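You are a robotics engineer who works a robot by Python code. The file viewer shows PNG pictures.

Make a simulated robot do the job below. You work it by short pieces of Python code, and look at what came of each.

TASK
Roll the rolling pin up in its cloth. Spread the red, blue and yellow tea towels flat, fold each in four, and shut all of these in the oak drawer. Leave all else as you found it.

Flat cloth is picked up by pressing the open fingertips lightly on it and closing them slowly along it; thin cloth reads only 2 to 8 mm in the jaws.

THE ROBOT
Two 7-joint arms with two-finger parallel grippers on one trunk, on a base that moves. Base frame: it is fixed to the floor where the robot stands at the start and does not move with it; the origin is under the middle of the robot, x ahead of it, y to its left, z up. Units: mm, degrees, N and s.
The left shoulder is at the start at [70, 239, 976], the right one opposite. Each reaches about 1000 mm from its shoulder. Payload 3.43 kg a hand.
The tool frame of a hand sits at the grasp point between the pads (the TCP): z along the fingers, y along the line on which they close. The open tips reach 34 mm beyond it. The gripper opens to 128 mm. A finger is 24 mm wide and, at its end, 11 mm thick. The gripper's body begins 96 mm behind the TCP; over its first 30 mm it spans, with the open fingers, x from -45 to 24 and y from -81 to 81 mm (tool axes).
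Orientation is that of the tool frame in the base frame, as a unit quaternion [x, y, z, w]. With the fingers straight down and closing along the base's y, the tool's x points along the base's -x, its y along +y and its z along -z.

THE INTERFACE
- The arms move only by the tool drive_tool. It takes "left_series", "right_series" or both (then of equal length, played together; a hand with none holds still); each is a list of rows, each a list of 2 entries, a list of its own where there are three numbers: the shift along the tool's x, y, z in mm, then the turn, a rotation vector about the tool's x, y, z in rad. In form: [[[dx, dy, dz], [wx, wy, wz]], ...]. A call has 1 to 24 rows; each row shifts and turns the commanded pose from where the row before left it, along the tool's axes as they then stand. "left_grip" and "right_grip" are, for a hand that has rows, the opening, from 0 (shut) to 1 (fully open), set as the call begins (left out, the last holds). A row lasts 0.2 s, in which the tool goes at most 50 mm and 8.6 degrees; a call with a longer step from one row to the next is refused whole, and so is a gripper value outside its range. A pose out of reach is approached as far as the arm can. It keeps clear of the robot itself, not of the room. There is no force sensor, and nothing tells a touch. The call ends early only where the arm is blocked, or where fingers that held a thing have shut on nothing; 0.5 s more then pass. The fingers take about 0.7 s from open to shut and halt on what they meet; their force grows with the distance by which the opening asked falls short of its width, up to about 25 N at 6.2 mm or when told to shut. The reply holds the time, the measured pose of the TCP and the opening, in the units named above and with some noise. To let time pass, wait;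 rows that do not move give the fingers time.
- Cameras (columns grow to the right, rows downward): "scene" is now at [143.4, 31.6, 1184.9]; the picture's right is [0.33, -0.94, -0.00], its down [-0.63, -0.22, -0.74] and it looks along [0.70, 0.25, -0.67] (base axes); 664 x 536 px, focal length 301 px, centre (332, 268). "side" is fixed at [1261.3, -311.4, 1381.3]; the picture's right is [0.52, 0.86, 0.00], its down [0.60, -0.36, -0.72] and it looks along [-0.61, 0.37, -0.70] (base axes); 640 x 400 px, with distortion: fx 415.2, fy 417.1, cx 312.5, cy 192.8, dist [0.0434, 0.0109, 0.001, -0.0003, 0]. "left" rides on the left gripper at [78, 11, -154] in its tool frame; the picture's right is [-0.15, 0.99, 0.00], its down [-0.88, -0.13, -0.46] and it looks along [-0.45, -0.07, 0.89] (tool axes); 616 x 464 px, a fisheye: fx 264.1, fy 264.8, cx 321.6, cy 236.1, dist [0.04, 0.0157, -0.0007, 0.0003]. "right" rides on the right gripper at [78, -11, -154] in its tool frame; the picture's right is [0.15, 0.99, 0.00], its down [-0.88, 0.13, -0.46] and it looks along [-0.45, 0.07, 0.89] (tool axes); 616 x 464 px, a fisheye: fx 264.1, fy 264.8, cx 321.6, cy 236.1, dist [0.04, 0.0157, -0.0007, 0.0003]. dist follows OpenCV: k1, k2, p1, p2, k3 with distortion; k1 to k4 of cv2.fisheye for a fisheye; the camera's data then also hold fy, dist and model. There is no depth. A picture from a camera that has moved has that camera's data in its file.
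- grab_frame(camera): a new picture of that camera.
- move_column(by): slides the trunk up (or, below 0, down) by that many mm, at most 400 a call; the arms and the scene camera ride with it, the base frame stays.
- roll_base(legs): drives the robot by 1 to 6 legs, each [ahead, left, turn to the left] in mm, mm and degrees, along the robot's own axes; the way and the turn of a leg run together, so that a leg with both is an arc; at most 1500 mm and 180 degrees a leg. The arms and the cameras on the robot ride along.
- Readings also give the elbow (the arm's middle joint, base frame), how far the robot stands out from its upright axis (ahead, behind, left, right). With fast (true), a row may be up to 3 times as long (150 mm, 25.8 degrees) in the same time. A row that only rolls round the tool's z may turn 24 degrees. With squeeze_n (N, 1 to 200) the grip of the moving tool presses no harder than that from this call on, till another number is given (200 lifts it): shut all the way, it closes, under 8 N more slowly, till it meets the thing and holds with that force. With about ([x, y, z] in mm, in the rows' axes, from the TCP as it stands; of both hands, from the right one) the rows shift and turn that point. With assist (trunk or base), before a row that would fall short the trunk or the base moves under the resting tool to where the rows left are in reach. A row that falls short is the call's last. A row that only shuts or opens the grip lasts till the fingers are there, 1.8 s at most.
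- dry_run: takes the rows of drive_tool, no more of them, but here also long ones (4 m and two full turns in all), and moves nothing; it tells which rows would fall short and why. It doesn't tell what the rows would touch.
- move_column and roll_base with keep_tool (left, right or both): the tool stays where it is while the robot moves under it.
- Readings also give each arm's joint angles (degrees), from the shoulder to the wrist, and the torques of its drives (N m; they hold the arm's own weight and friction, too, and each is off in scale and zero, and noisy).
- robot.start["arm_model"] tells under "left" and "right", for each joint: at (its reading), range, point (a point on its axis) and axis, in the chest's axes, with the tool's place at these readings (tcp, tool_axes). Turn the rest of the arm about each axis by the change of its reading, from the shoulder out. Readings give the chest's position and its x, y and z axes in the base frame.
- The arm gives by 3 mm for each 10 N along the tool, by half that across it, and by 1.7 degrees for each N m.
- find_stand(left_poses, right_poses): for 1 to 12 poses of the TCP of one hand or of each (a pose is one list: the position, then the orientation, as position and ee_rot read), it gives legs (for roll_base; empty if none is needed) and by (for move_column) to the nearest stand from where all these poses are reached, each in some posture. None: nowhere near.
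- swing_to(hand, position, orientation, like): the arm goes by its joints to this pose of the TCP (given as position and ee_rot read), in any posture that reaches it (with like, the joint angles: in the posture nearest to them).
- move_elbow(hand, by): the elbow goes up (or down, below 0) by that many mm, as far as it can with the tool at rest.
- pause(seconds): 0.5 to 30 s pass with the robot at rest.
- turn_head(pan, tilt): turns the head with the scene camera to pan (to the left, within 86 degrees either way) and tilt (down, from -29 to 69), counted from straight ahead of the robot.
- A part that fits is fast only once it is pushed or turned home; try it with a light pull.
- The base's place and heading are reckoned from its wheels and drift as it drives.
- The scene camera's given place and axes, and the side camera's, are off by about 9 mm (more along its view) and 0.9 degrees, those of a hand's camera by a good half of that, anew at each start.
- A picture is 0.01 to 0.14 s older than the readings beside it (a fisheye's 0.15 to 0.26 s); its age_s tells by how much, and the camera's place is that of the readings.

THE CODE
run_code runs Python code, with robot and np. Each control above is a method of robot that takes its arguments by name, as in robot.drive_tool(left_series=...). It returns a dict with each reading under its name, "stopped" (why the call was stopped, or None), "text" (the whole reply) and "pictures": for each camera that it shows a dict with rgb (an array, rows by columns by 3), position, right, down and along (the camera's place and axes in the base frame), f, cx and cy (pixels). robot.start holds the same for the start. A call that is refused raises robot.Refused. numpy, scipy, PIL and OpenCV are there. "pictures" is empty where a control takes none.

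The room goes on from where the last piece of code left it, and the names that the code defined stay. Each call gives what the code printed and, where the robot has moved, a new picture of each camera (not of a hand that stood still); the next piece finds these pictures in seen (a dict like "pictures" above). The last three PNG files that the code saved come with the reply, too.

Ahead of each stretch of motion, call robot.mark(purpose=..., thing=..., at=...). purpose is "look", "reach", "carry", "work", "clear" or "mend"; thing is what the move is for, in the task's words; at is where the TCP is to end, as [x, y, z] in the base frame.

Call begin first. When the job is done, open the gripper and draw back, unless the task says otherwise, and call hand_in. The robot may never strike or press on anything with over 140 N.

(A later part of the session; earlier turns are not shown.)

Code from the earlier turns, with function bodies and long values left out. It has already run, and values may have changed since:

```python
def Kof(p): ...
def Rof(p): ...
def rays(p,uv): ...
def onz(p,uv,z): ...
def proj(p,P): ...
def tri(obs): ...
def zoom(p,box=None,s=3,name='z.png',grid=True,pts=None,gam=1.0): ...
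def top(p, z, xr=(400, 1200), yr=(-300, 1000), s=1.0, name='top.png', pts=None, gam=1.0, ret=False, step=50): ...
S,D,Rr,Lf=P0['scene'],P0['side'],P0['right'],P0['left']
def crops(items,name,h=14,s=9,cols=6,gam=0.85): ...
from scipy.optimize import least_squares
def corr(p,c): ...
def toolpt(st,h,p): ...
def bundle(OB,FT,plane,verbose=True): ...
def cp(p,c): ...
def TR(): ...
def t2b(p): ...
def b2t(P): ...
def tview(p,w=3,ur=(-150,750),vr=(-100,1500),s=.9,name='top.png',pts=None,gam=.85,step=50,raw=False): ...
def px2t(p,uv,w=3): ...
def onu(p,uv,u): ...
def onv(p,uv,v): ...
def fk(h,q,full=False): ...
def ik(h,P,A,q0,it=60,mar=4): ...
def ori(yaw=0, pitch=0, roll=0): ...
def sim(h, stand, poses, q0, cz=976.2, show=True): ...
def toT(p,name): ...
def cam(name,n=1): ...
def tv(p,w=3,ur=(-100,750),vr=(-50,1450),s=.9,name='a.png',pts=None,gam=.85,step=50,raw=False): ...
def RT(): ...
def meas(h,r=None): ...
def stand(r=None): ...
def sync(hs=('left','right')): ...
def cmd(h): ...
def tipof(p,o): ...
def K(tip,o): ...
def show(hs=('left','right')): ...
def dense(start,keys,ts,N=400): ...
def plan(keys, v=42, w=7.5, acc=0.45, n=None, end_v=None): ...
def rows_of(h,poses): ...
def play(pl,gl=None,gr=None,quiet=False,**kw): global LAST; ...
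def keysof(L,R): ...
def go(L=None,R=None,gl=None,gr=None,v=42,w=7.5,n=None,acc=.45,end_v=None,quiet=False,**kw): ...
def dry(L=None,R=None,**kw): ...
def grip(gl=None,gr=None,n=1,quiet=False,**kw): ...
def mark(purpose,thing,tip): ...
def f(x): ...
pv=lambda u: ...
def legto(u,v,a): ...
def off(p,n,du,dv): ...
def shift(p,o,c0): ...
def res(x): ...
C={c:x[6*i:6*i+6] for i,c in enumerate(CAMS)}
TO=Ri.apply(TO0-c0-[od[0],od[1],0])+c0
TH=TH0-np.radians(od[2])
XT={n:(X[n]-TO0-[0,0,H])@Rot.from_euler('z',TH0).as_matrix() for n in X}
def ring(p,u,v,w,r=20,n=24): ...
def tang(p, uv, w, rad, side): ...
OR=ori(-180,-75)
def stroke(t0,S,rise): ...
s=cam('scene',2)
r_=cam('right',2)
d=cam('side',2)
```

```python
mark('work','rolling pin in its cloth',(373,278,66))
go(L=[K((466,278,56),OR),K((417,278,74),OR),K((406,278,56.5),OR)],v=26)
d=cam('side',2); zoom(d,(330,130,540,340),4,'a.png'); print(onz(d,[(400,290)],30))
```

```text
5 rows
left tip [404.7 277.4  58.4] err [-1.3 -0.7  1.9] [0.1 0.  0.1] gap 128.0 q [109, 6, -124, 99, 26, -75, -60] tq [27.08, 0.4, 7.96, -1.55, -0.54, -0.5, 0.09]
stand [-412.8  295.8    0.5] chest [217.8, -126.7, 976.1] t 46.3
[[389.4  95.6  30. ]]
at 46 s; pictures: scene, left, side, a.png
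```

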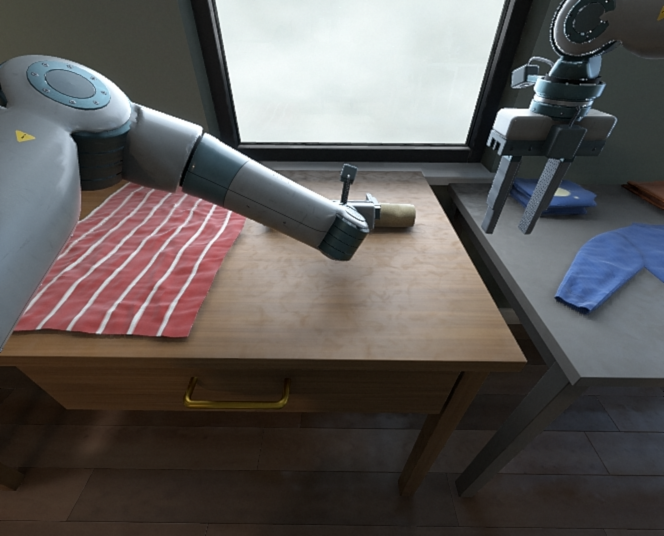

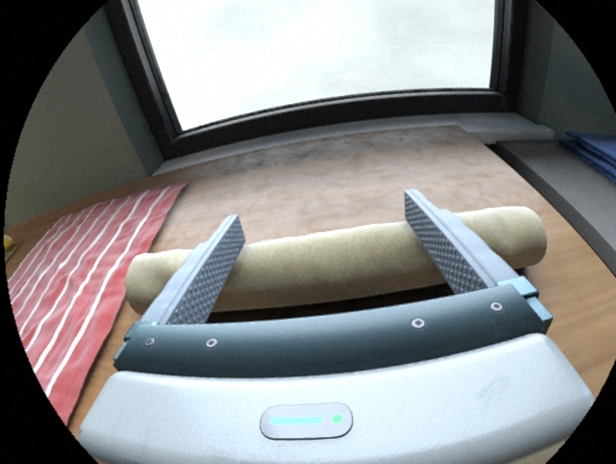

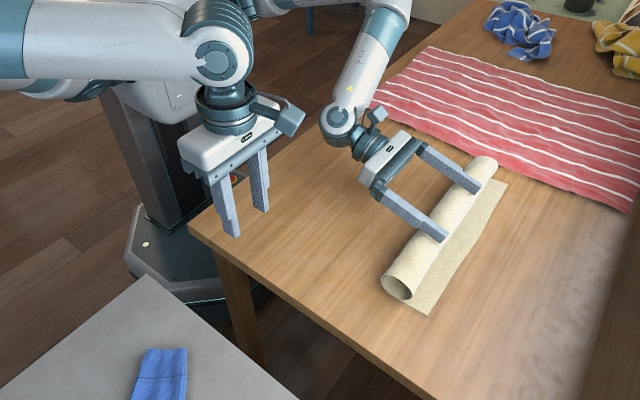

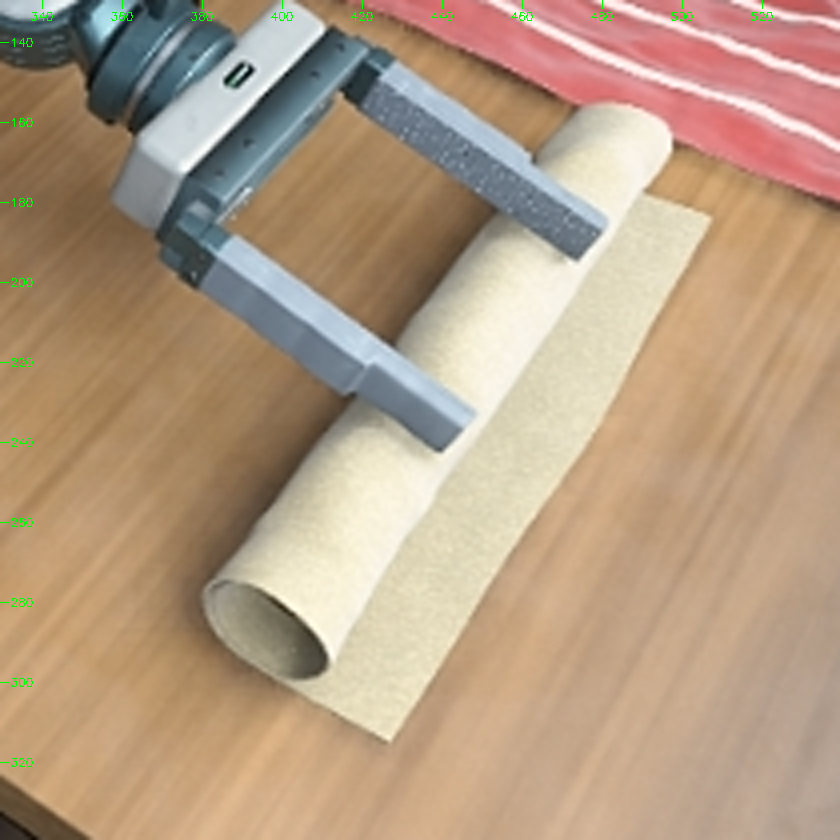

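```python
mark('work','rolling pin in its cloth',(515,277,45))
go(L=[K((407,278,54.5),OR)]+stroke((406,278,54.8),[12,35,55,73],[0,1,1,0]),v=16)
d=cam('side',2); zoom(d,(360,130,570,350),4,'a.png'); s=cam('scene',2); zoom(s,(240,170,440,250),6,'b.png',gam=.7)
```

```text
11 rows
left tip [548.3 276.8  39.5] err [-1.1 -0.1  3.8] [0.3 0.4 0. ] gap 128.0 q [101, 0, -125, 64, 28, -52, -70] tq [28.02, -0.33, 6.71, -2.09, 0.04, -0.05, 0.11]
stand [-412.8  295.8    0.5] chest [217.7, -126.9, 975.7] t 49.0
at 49 s; pictures: scene, left, side, a.png, b.png
```

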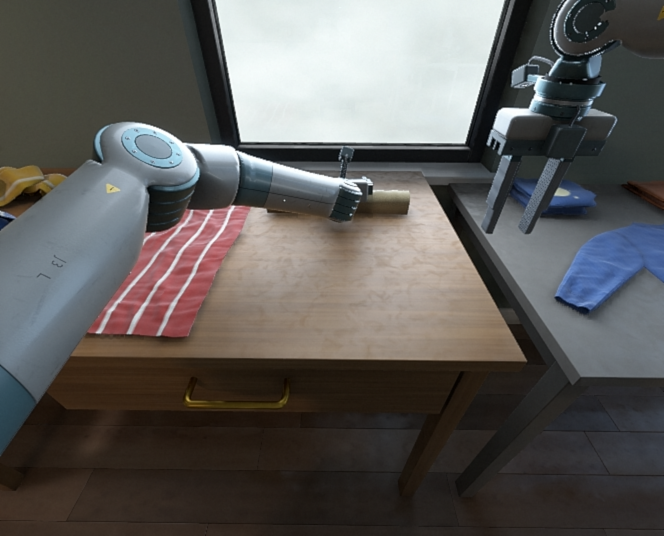

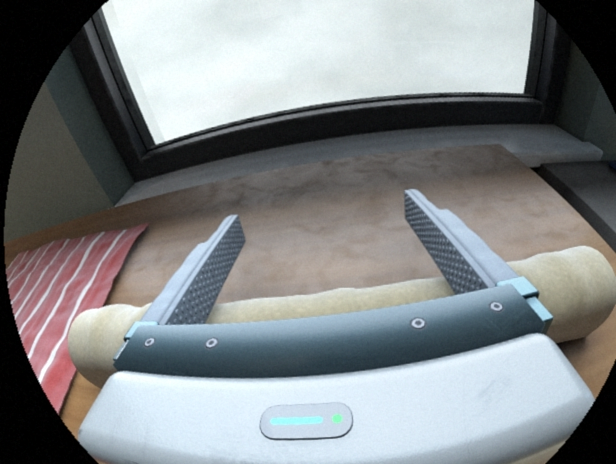

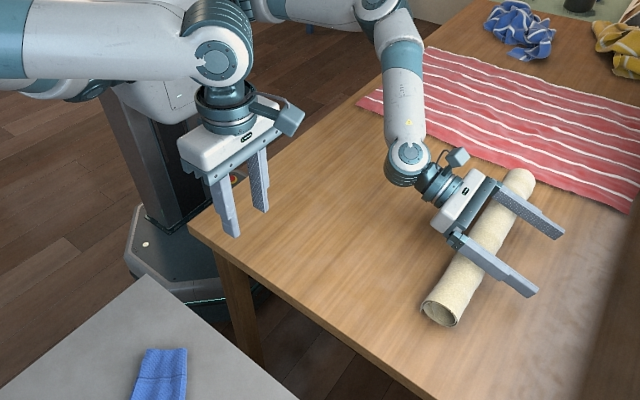

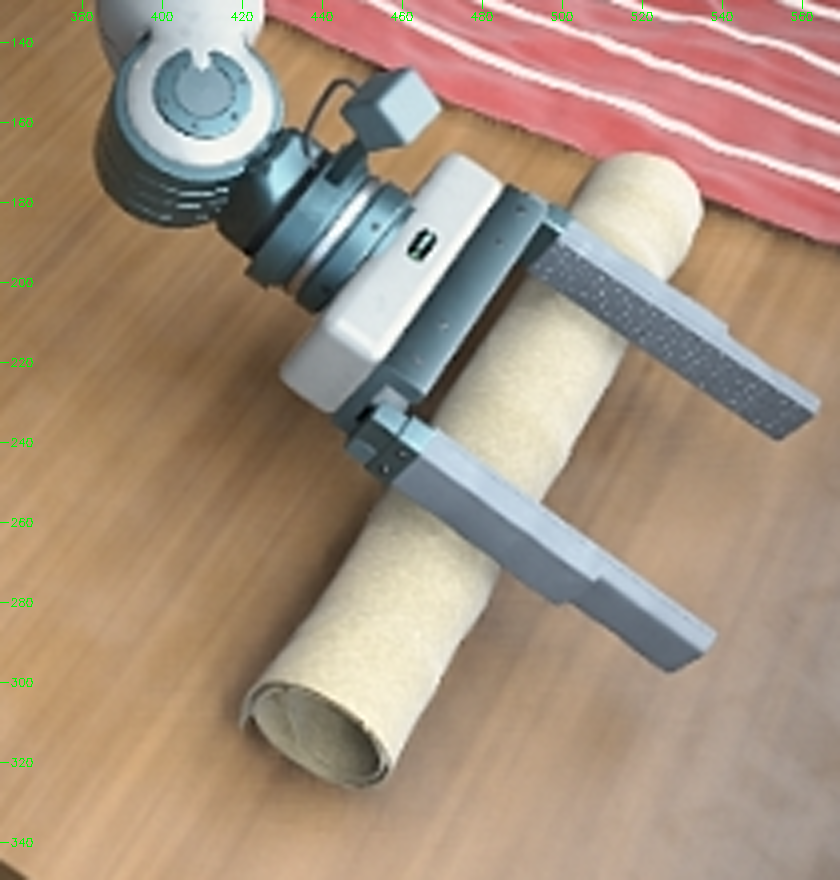

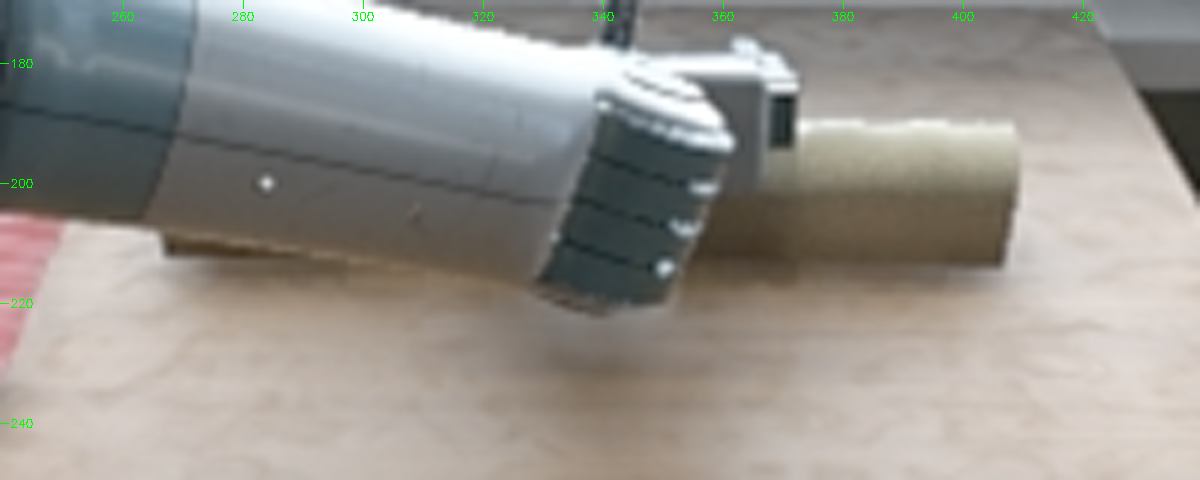

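```python
mark('clear','rolling pin in its cloth',(330,478,105))
Lk=[K((546,277,55),OR),K((520,290,95),ori(-176,-66)),K((420,390,100),ori(-140,-30)),K((345,478,70),ori(-90,0))]
Rk=[K((172,6,120),ori(-179)),K((190,20,115),ori(-168)),K((270,70,90),ori(-128)),K((345,114,70),ori(-90))]
dry(L=Lk,R=Rk)
go(L=Lk,R=Rk,gl=56,gr=56)
mark('reach','red tea towel',(337,712,245))
LAST=robot.move_column(by=140)
LAST=robot.roll_base(legs=[legto(-440,712,0)]); sync(); show()
LAST=robot.turn_head(pan=0,tilt=45)
```

```text
18 rows; every row is in reach
18 rows
left tip [343.9 477.3  71.5] err [-1.  -0.6  1.5] [-0.1  0.2 -0.2] gap 56.0 q [109, 19, -103, 57, 109, -94, -54] tq [32.05, -2.54, 7.82, -1.8, -0.03, -0.05, 0.0]
right tip [343.2 113.9  71.2] err [-1.8 -0.1  1.2] [0.  0.  0.3] gap 56.3 q [112, 20, -109, 59, -67, 91, -55] tq [31.55, -0.17, 8.02, -3.19, -0.16, 0.23, 0.03]
stand [-412.8  295.8    0.5] chest [218.4, -125.1, 975.9] t 54.1
left tip [316.9 891.2 211.4] err [0. 0. 0.] [0. 0. 0.] gap 56.0 q [110, 19, -104, 57, 110, -94, -54] tq [32.17, -0.96, 7.54, -1.53, -0.1, -0.08, 0.04]
right tip [316.5 527.8 210.8] err [0. 0. 0.] [0. 0. 0.] gap 56.3 q [113, 20, -111, 59, -66, 91, -55] tq [31.84, -1.84, 8.77, -3.41, -0.06, 0.33, 0.03]
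stand [-438.3  713.     0.4] chest [43.7, 250.8, 1117.0] t 59.2
at 60 s; pictures: scene, right, left, side
```

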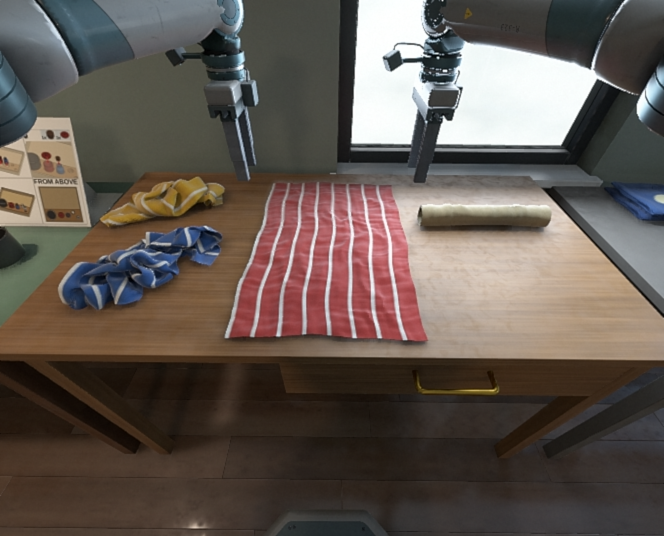

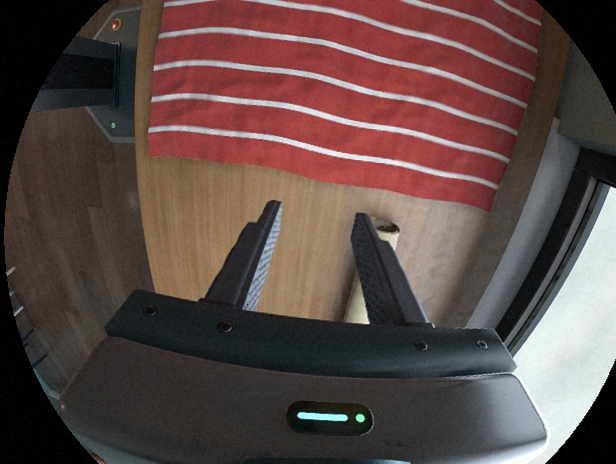

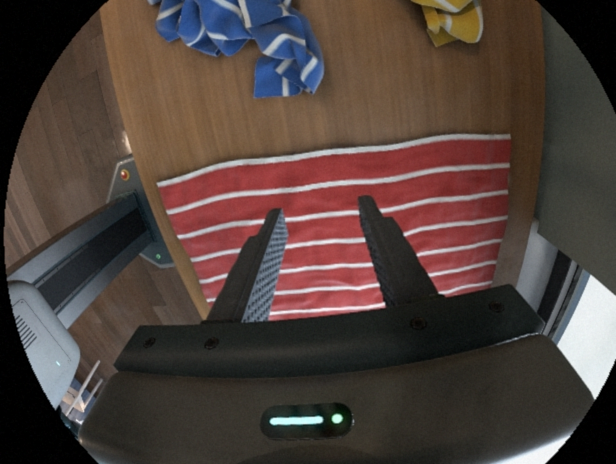

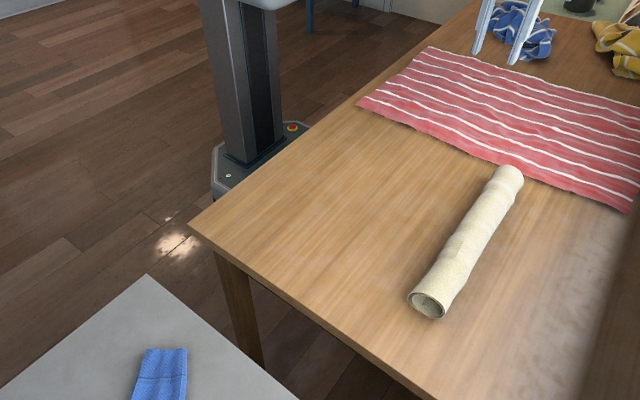

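```python
s=cam('scene',3); l=cam('left',3); r_=cam('right',3); d=cam('side',2)
it=[]
for nme,p in(('S',s),('L',l),('R',r_)):
    for n in('redNR','redNL','redFR','redFL'):
        u,v=proj(p,XT[n])[0]
        if 3<u<p['rgb'].shape[1]-3 and 3<v<p['rgb'].shape[0]-3 and (nme,n) not in[('L','redFR'),('L','redNR')]: it.append((n+nme,p,(round(u,1),round(v,1))))
crops(it,'a.png',s=9,cols=4)
tv(s,0,ur=(-150,780),vr=(-80,1480),s=.9,name='b.png')
```

```text
at 60 s; pictures: a.png, b.png
```

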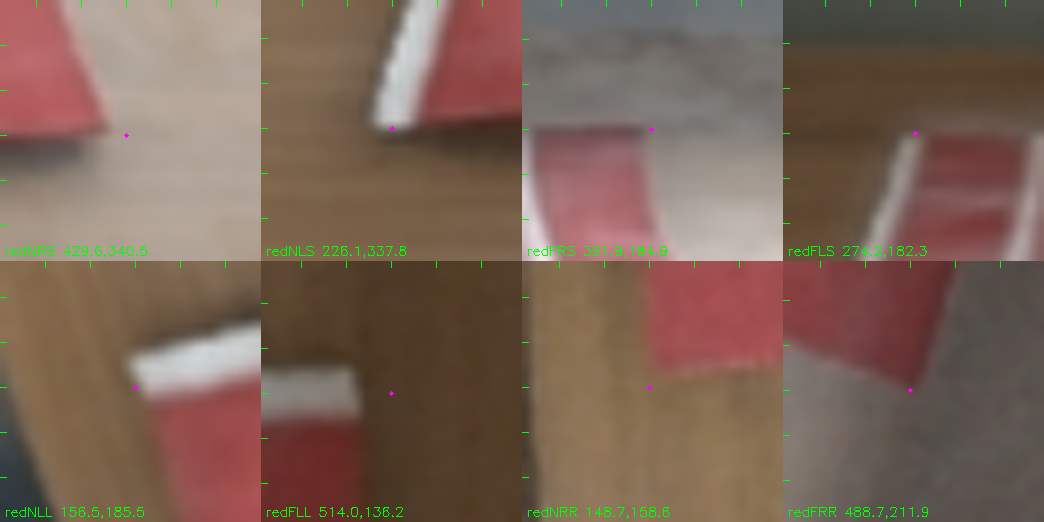

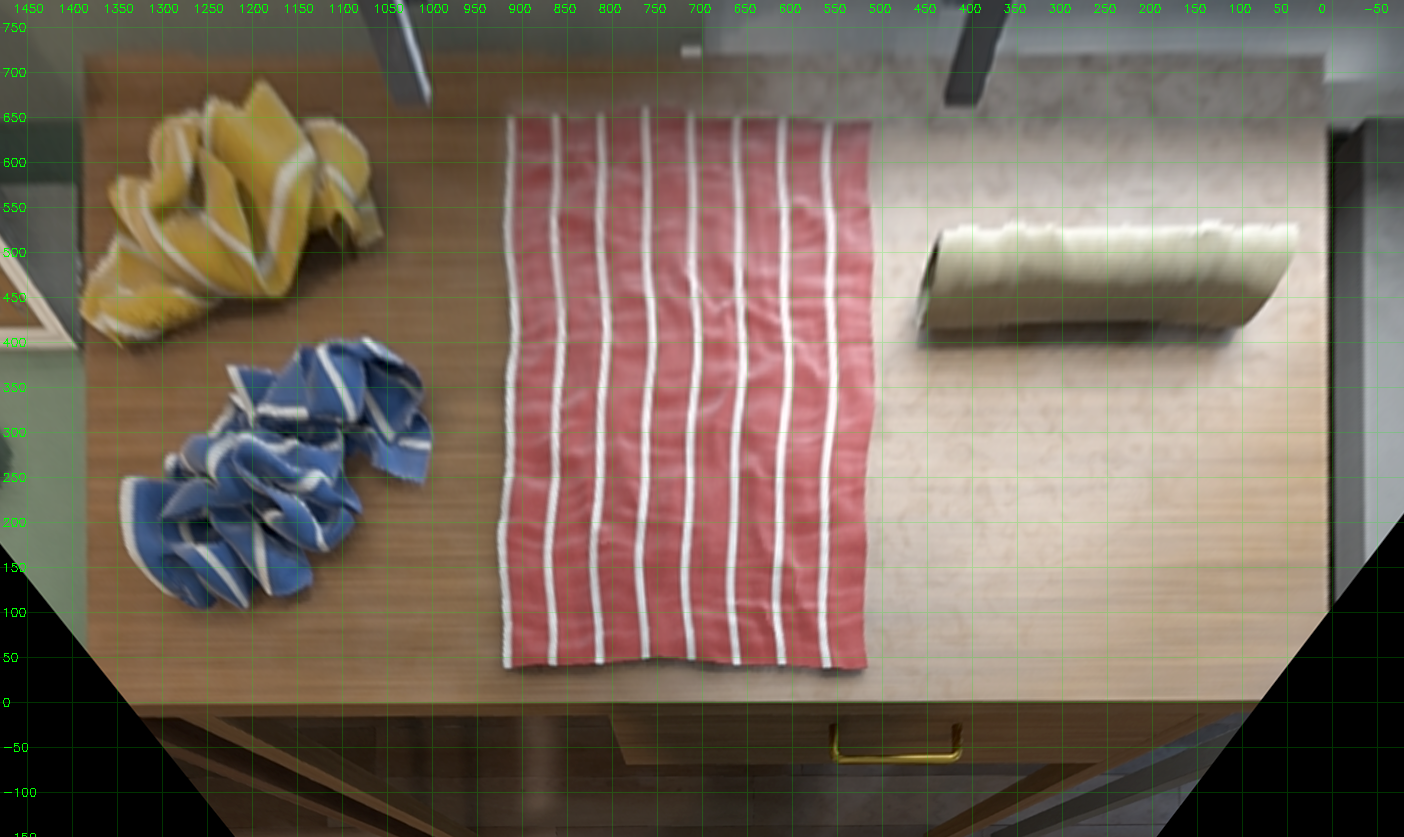

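```python
from scipy.ndimage import map_coordinates, gaussian_filter
VL=1381.
def edgepts(p,A,B,n,rng=3.5):
    im=gaussian_filter(np.log(p['rgb'].astype(float)+15),(0.6,0.6,0)); out=[]
    A=np.array(A,float);B=np.array(B,float)
    for t in np.linspace(0,1,n):
        P=A+(B-A)*t; u0=proj(p,P)[0]; u1=proj(p,P+(B-A)*.005)[0]
        if np.dot(P-p['position'],p['along'])<50: continue
        if not(8<u0[0]<im.shape[1]-8 and 8<u0[1]<im.shape[0]-8): continue
        tg=(u1-u0)/np.linalg.norm(u1-u0); nr=np.array([-tg[1],tg[0]]); o=np.arange(-rng-1,rng+1.01,.25)
        pr=np.mean([np.stack([map_coordinates(im[...,c],[u0[1]+o*nr[1]+k*tg[1],u0[0]+o*nr[0]+k*tg[0]],order=1) for c in range(3)],1) for k in(-2,-1,0,1,2)],0)
        g=np.linalg.norm(pr[6:]-pr[:-6],axis=1); i=g.argmax()
        if g[i]>.08 and 0<i<len(g)-1: out.append(u0+nr*o[i+3])
    return np.array(out).reshape(-1,2)
def register(apply=True,fitVL=False,sides=(1,1),p=None):
    global TO,TH,VL
    p=p or cam('scene',3)
    F=edgepts(p,(0,20,0),(0,1360,0),60); Rg=edgepts(p,(20,0,0),(600,0,0),25,5); Lg=edgepts(p,(20,VL,0),(560,VL,0),25,5)
    f_=onz(p,F,0)[:,:2]; rg=onz(p,Rg,0)[:,:2] if len(Rg) and sides[0] else np.zeros((0,2)); lg=onz(p,Lg,0)[:,:2] if len(Lg) and sides[1] else np.zeros((0,2))
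    c=np.array([200,stand()[1]])
    def tf(x,q): a=np.radians(x[2]); return (q-c)@np.array([[np.cos(a),np.sin(a)],[-np.sin(a),np.cos(a)]])+c+x[:2]
    def rs(x): return np.r_[tf(x,f_)[:,0],tf(x,rg)[:,1]*.6,(tf(x,lg)[:,1]-VL-x[3])*.6,x[3]*(0.01 if fitVL else 100),x[1]*.05]
    so=least_squares(rs,np.zeros(4),loss='cauchy',f_scale=1.0); x=so.x; rr_=rs(x)
    print('reg du,dv,dth,dVL',x.round(2).tolist(),'n',len(f_),len(rg),len(lg),'inl',(abs(rr_[:len(f_)])<1.5).sum(),(abs(rr_[len(f_):len(f_)+len(rg)])<1.5).sum(),(abs(rr_[len(f_)+len(rg):-2])<1.5).sum())
    if apply:
        a=np.radians(x[2]); Rm=np.array([[np.cos(a),np.sin(a)],[-np.sin(a),np.cos(a)]])
        o_old=(-c-x[:2])@Rm.T+c
        TO=t2b([o_old[0],o_old[1],0])*[1,1,0]; TH=TH-a; VL+=x[3]
    return x
register(fitVL=True,p=s); print(VL,stand())
s=cam('scene',3); l=cam('left',3); r_=cam('right',3)
print(onz(l,[(155.6,182),(509.7,133.4)],4),onz(r_,[(149,156.7),(489.5,211.6)],4))
print(onz(s,[(427.4,339.9),(224,337.9),(391,184.7),(273,182.4)],4))
tv(l,4,ur=(-20,700),vr=(600,1300),s=1.3,name='a.png'); tv(r_,4,ur=(-20,700),vr=(300,1000),s=1.3,name='b.png')
```

```text
reg du,dv,dth,dVL [0.62, -3.87, -0.2, -1.14] n 54 20 22 inl 54 20 16
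1379.8570921439082 [-437.7  711.8    0.2]
[[ 35.2 916.7   4. ]
 [636.5 909.3   4. ]] [[ 33.4 513.7   4. ]
 [636.5 505.7   4. ]]
[[ 35.9 514.3   4. ]
 [ 35.8 914.9   4. ]
 [636.8 507.6   4. ]
 [645.5 908.5   4. ]]
at 60 s; pictures: a.png, b.png
```

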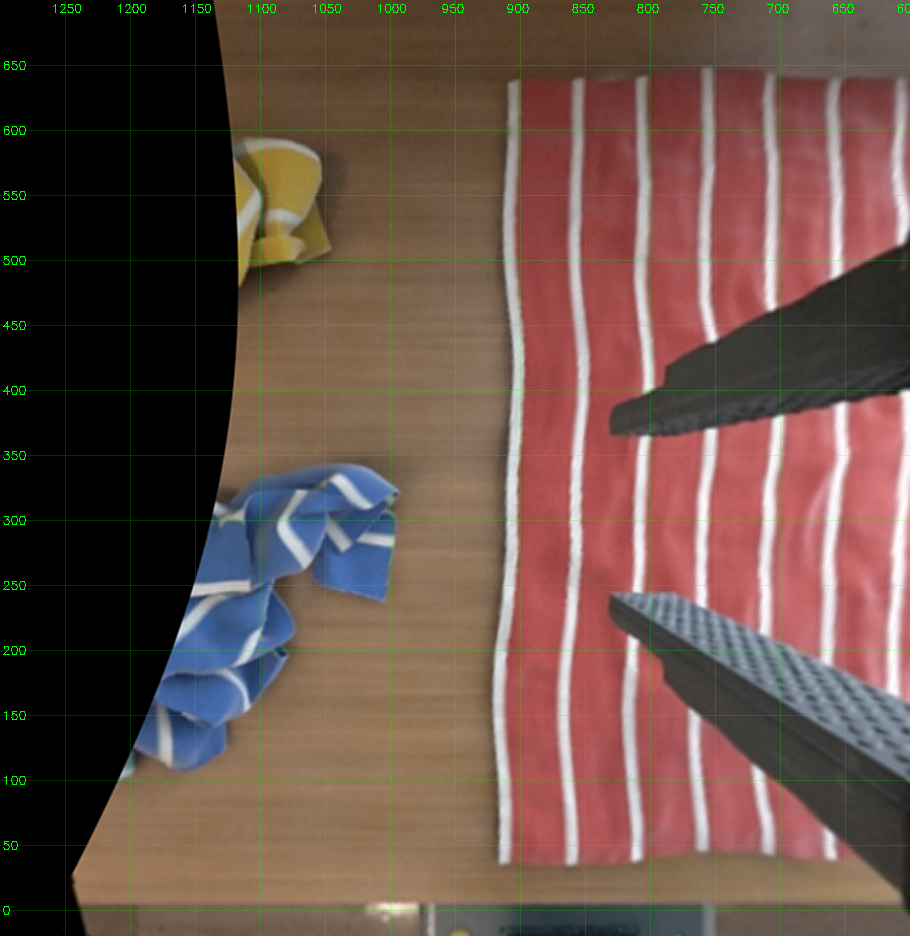

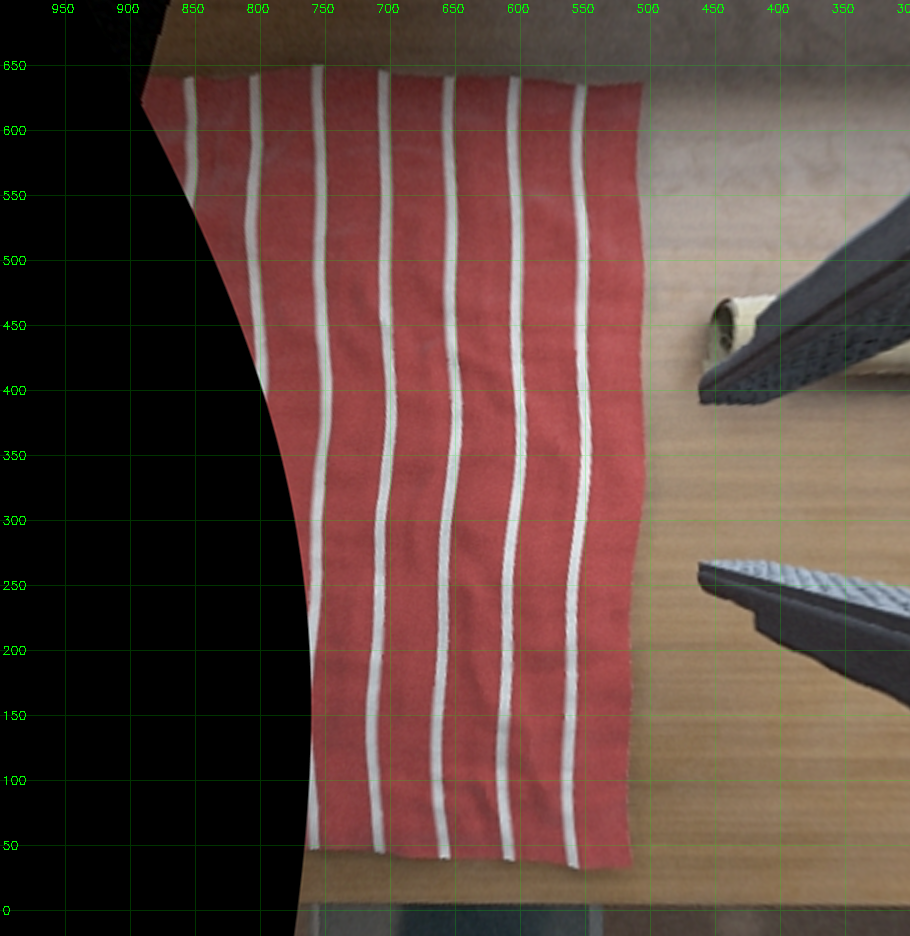

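```python
mark('reach','red tea towel',(335,526,35))
O9=ori(-90.4)
go(L=[K((337,887,40),O9),K((337.5,887,9),O9)],R=[K((335.5,526,40),O9),K((336,526,9),O9)],end_v=.3,quiet=True)
go(L=[K((337.5,887,1),O9)],R=[K((336,526,1),O9)],v=5)
```

```text
3 rows
left tip [337.5 888.8   3.5] err [-0.1  1.9  2.5] [-0.1 -0.2  0.1] gap 56.0 q [94, 18, -107, 57, 101, -79, -54] tq [29.13, -1.87, 6.98, -0.27, 0.25, -0.28, 0.01]
right tip [335.9 527.5   3.4] err [-0.1  1.6  2.4] [-0.1 -0.1 -0. ] gap 56.3 q [96, 19, -113, 58, -74, 75, -54] tq [29.38, -0.12, 7.81, -2.21, -0.14, 0.44, 0.01]
stand [-437.6  711.8    0.2] chest [42.4, 252.4, 1117.4] t 63.2
at 63 s; pictures: scene, right, left, side
```

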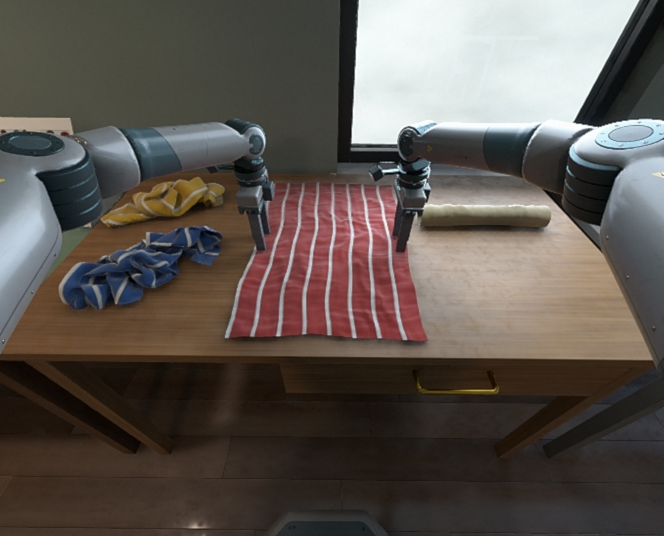

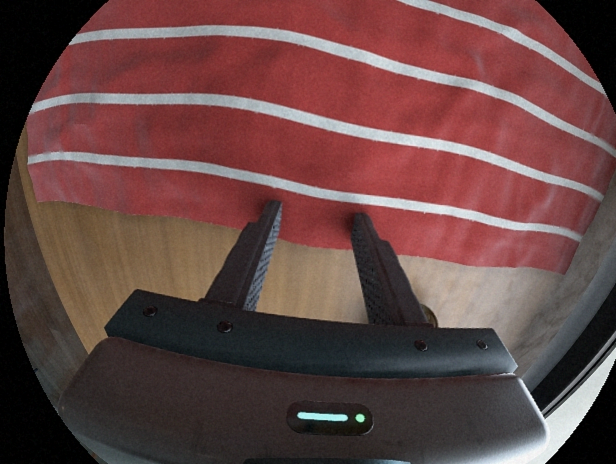

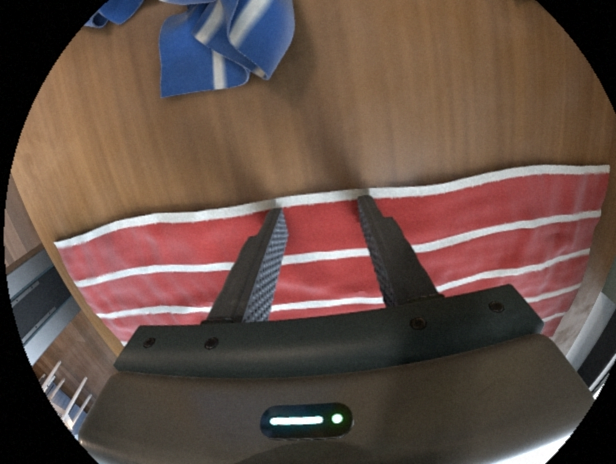

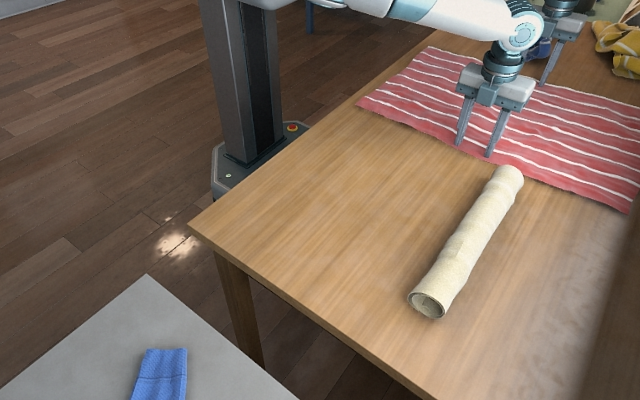

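```python
grip(gl=0,gr=0,squeeze_n=22)
s=cam('scene',2); tv(s,4,ur=(-20,700),vr=(400,1000),s=1.3,name='a.png')
```

```text
1 rows
left tip [337.4 888.8   3.4] err [-0.2  1.8  2.4] [-0.1 -0.1  0.1] gap 2.5 q [93, 18, -106, 56, 101, -79, -54] tq [29.69, -1.03, 7.22, -1.07, -0.32, 0.06, 0.1]
right tip [335.9 527.8   3.3] err [-0.1  1.8  2.3] [-0.1 -0.1 -0. ] gap 2.5 q [96, 19, -113, 58, -74, 75, -54] tq [30.47, -0.02, 7.08, -2.6, -0.22, 0.29, 0.1]
stand [-437.8  711.8    0.2] chest [42.0, 252.1, 1117.2] t 65.0
at 65 s; pictures: scene, right, left, side, a.png
```

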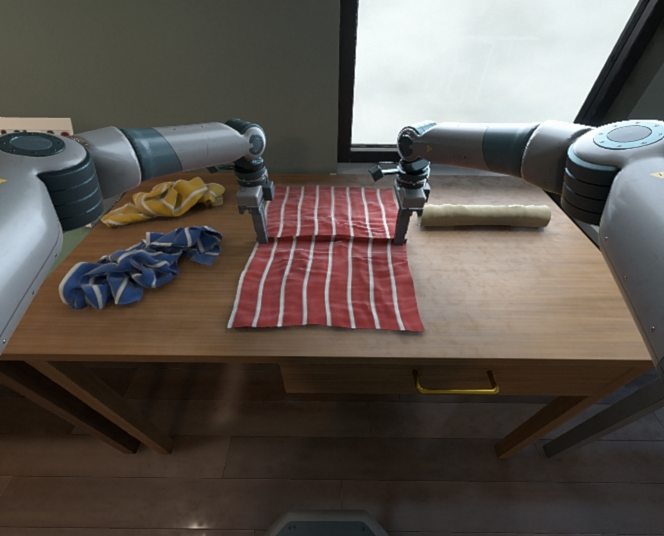

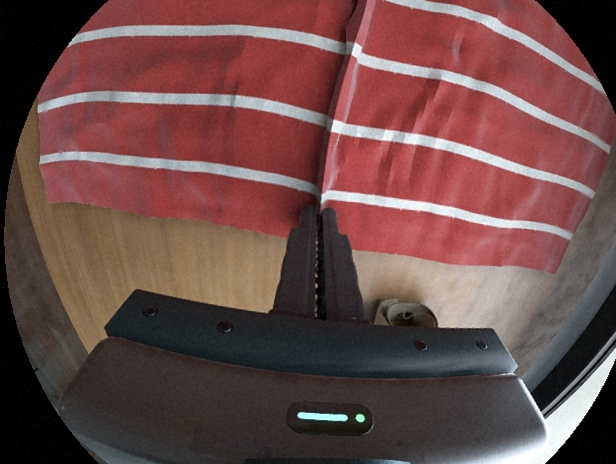

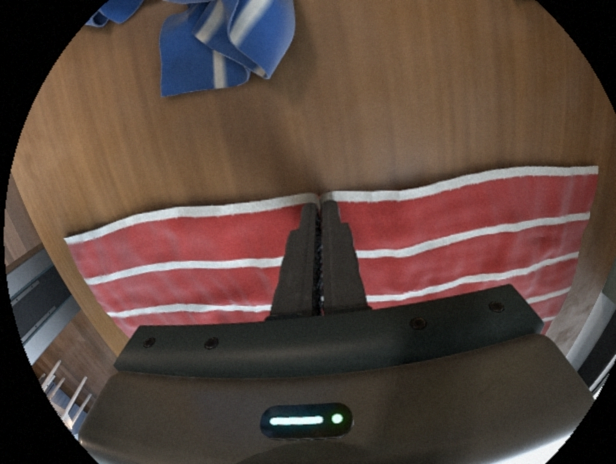

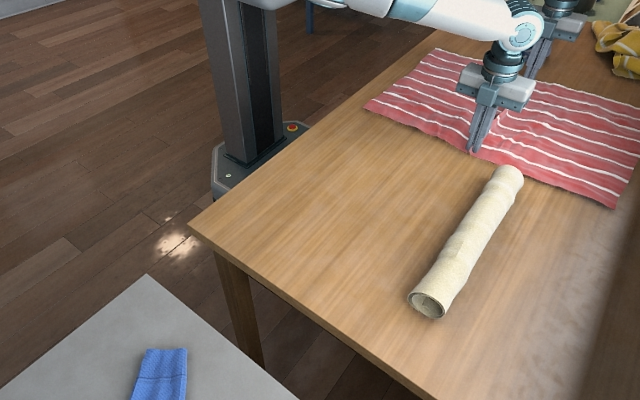

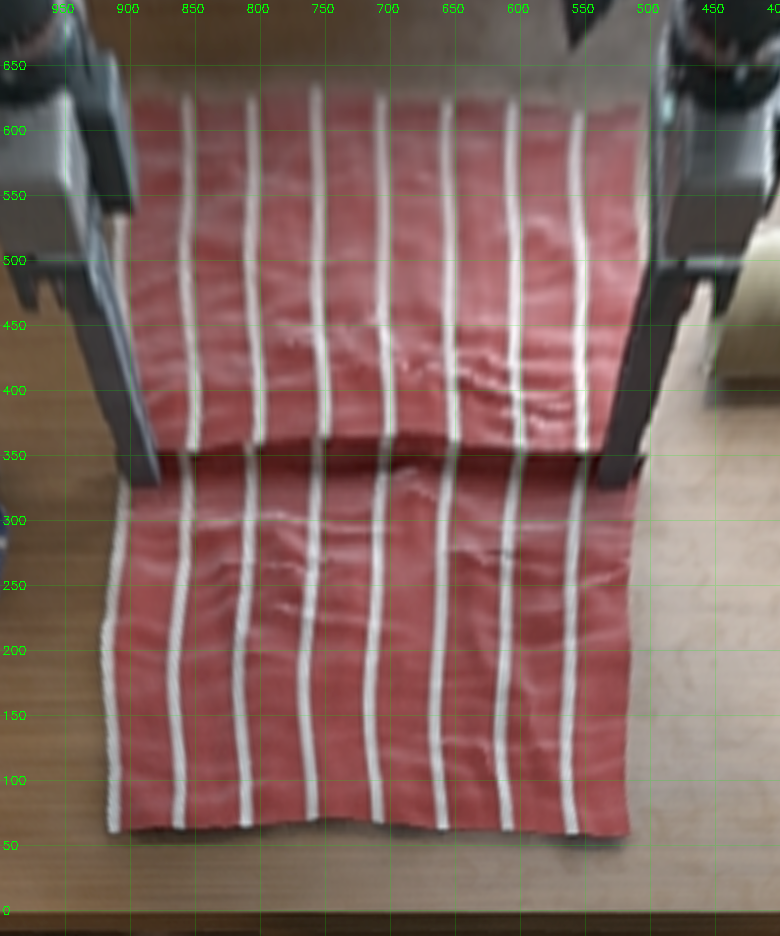

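```python
mark('work','red tea towel',(365,526,342))
def two(path,vl,vr,yaw=-90):
    return dict(L=[K((u,vl,w),ori(yaw,0,ro)) for u,w,ro in path],R=[K((u,vr,w),ori(yaw,0,ro)) for u,w,ro in path])
go(**two([(337,60,1),(345,200,10),(372,312,18)],888,525),v=34,end_v=.3)
d=cam('side',2); zoom(d,(380,0,640,200),4,'a.png')
```

```text
12 rows
left tip [371.3 889.8 311.8] err [-0.7  1.7 -0.2] [ 0.1 -0.  -0. ] gap 2.5 q [116, 20, -101, 58, 101, -86, -53] tq [31.12, -1.43, 7.8, -1.97, -0.41, 0.1, 0.13]
right tip [371.7 527.5 311.9] err [-0.3  2.5 -0.1] [ 0.   0.  -0.1] gap 2.5 q [120, 20, -109, 59, -73, 83, -54] tq [30.95, -0.1, 7.52, -4.25, -0.66, 0.03, -0.01]
stand [-437.7  711.8    0.2] chest [42.9, 252.6, 1117.4] t 68.0
at 68 s; pictures: scene, right, left, side, a.png
```

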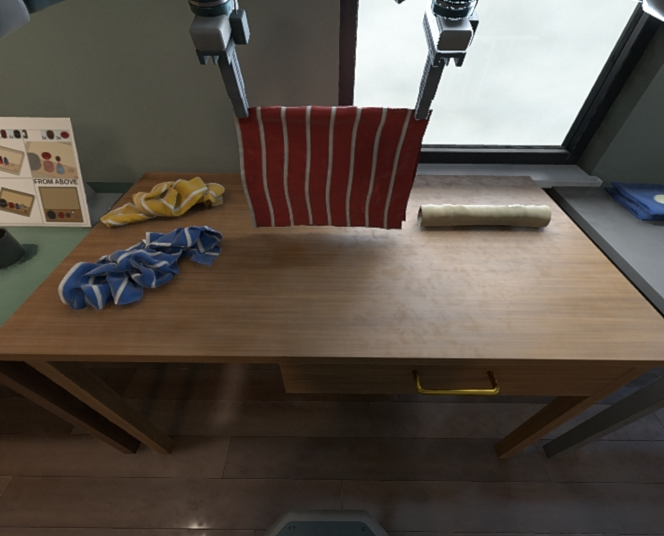

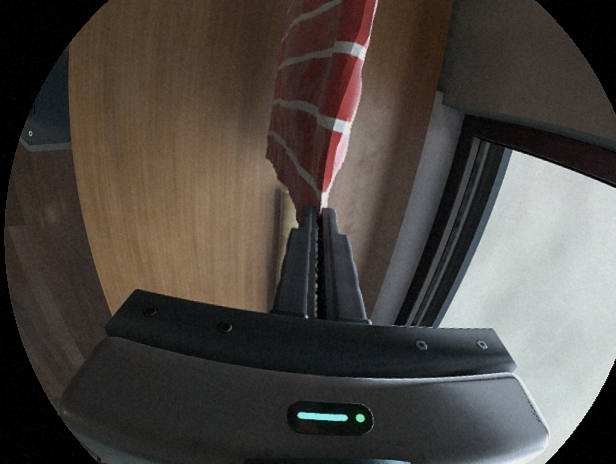

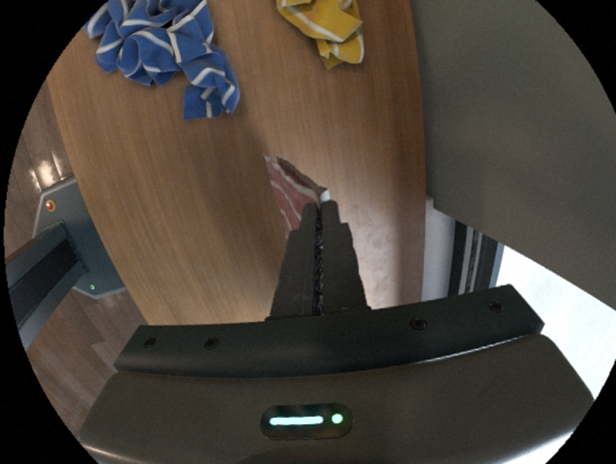

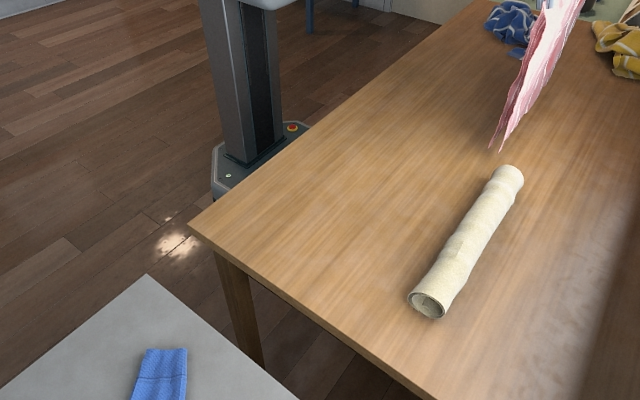

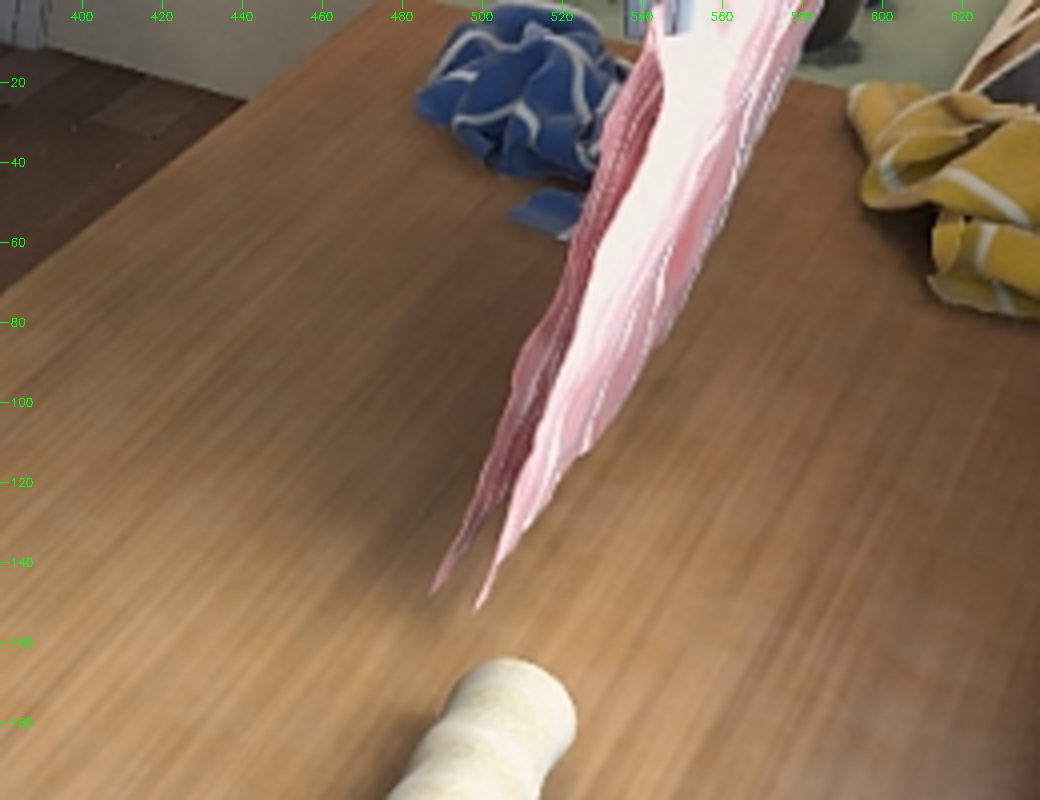

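```python
pth=[(350,283,19),(288,218,23),(200,127,30),(120,48,37),(80,17,40)]
dry(**two(pth+[(60,45,36)],888,525))
mark('work','red tea towel',(58,525,43))
go(**two(pth,888,525),v=30,end_v=.3)
s=cam('scene',2); tv(s,6,ur=(-20,500),vr=(400,1000),s=1.5,name='a.png')
d=cam('side',2); zoom(d,(330,20,560,190),5,'b.png')
```

```text
13 rows; left hand would fall short: row 12, 13 (row 12: joint 4 at its end (1 is at the shoulder); short by 28.0 mm and 1.0 degrees; the last pose is in reach with the trunk moved by 100.0 mm; with assist the robot looks for a place from which the rows are in reach)
right hand would fall short: row 11, 12, 13 (row 11: joint 4 at its end (1 is at the shoulder); short by 5.0 mm and 0.0 degrees; the last pose is in reach with the trunk moved by 100.0 mm; with assist the robot looks for a place from which the rows are in reach)
17 rows
left tip [ 95.3 889.4  27.4] err [16.   1.5 11. ] [-0.1  1.5  0. ] gap 2.5 q [99, 39, -119, 144, 38, -84, 24] tq [21.94, -2.32, 7.8, 2.23, -0.43, -0.56, 0.02]
right tip [100.  526.7  30.5] err [20.7  1.7 14.1] [ 0.1  1.6 -0.1] gap 2.5 q [104, 40, -124, 144, -142, 81, 26] tq [20.96, -0.8, 7.84, 0.85, -0.68, 1.02, 0.04]
stand [-437.7  711.8    0.2] chest [41.3, 252.0, 1116.5] t 73.5
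at 74 s; pictures: scene, right, left, side, a.png, b.png
```

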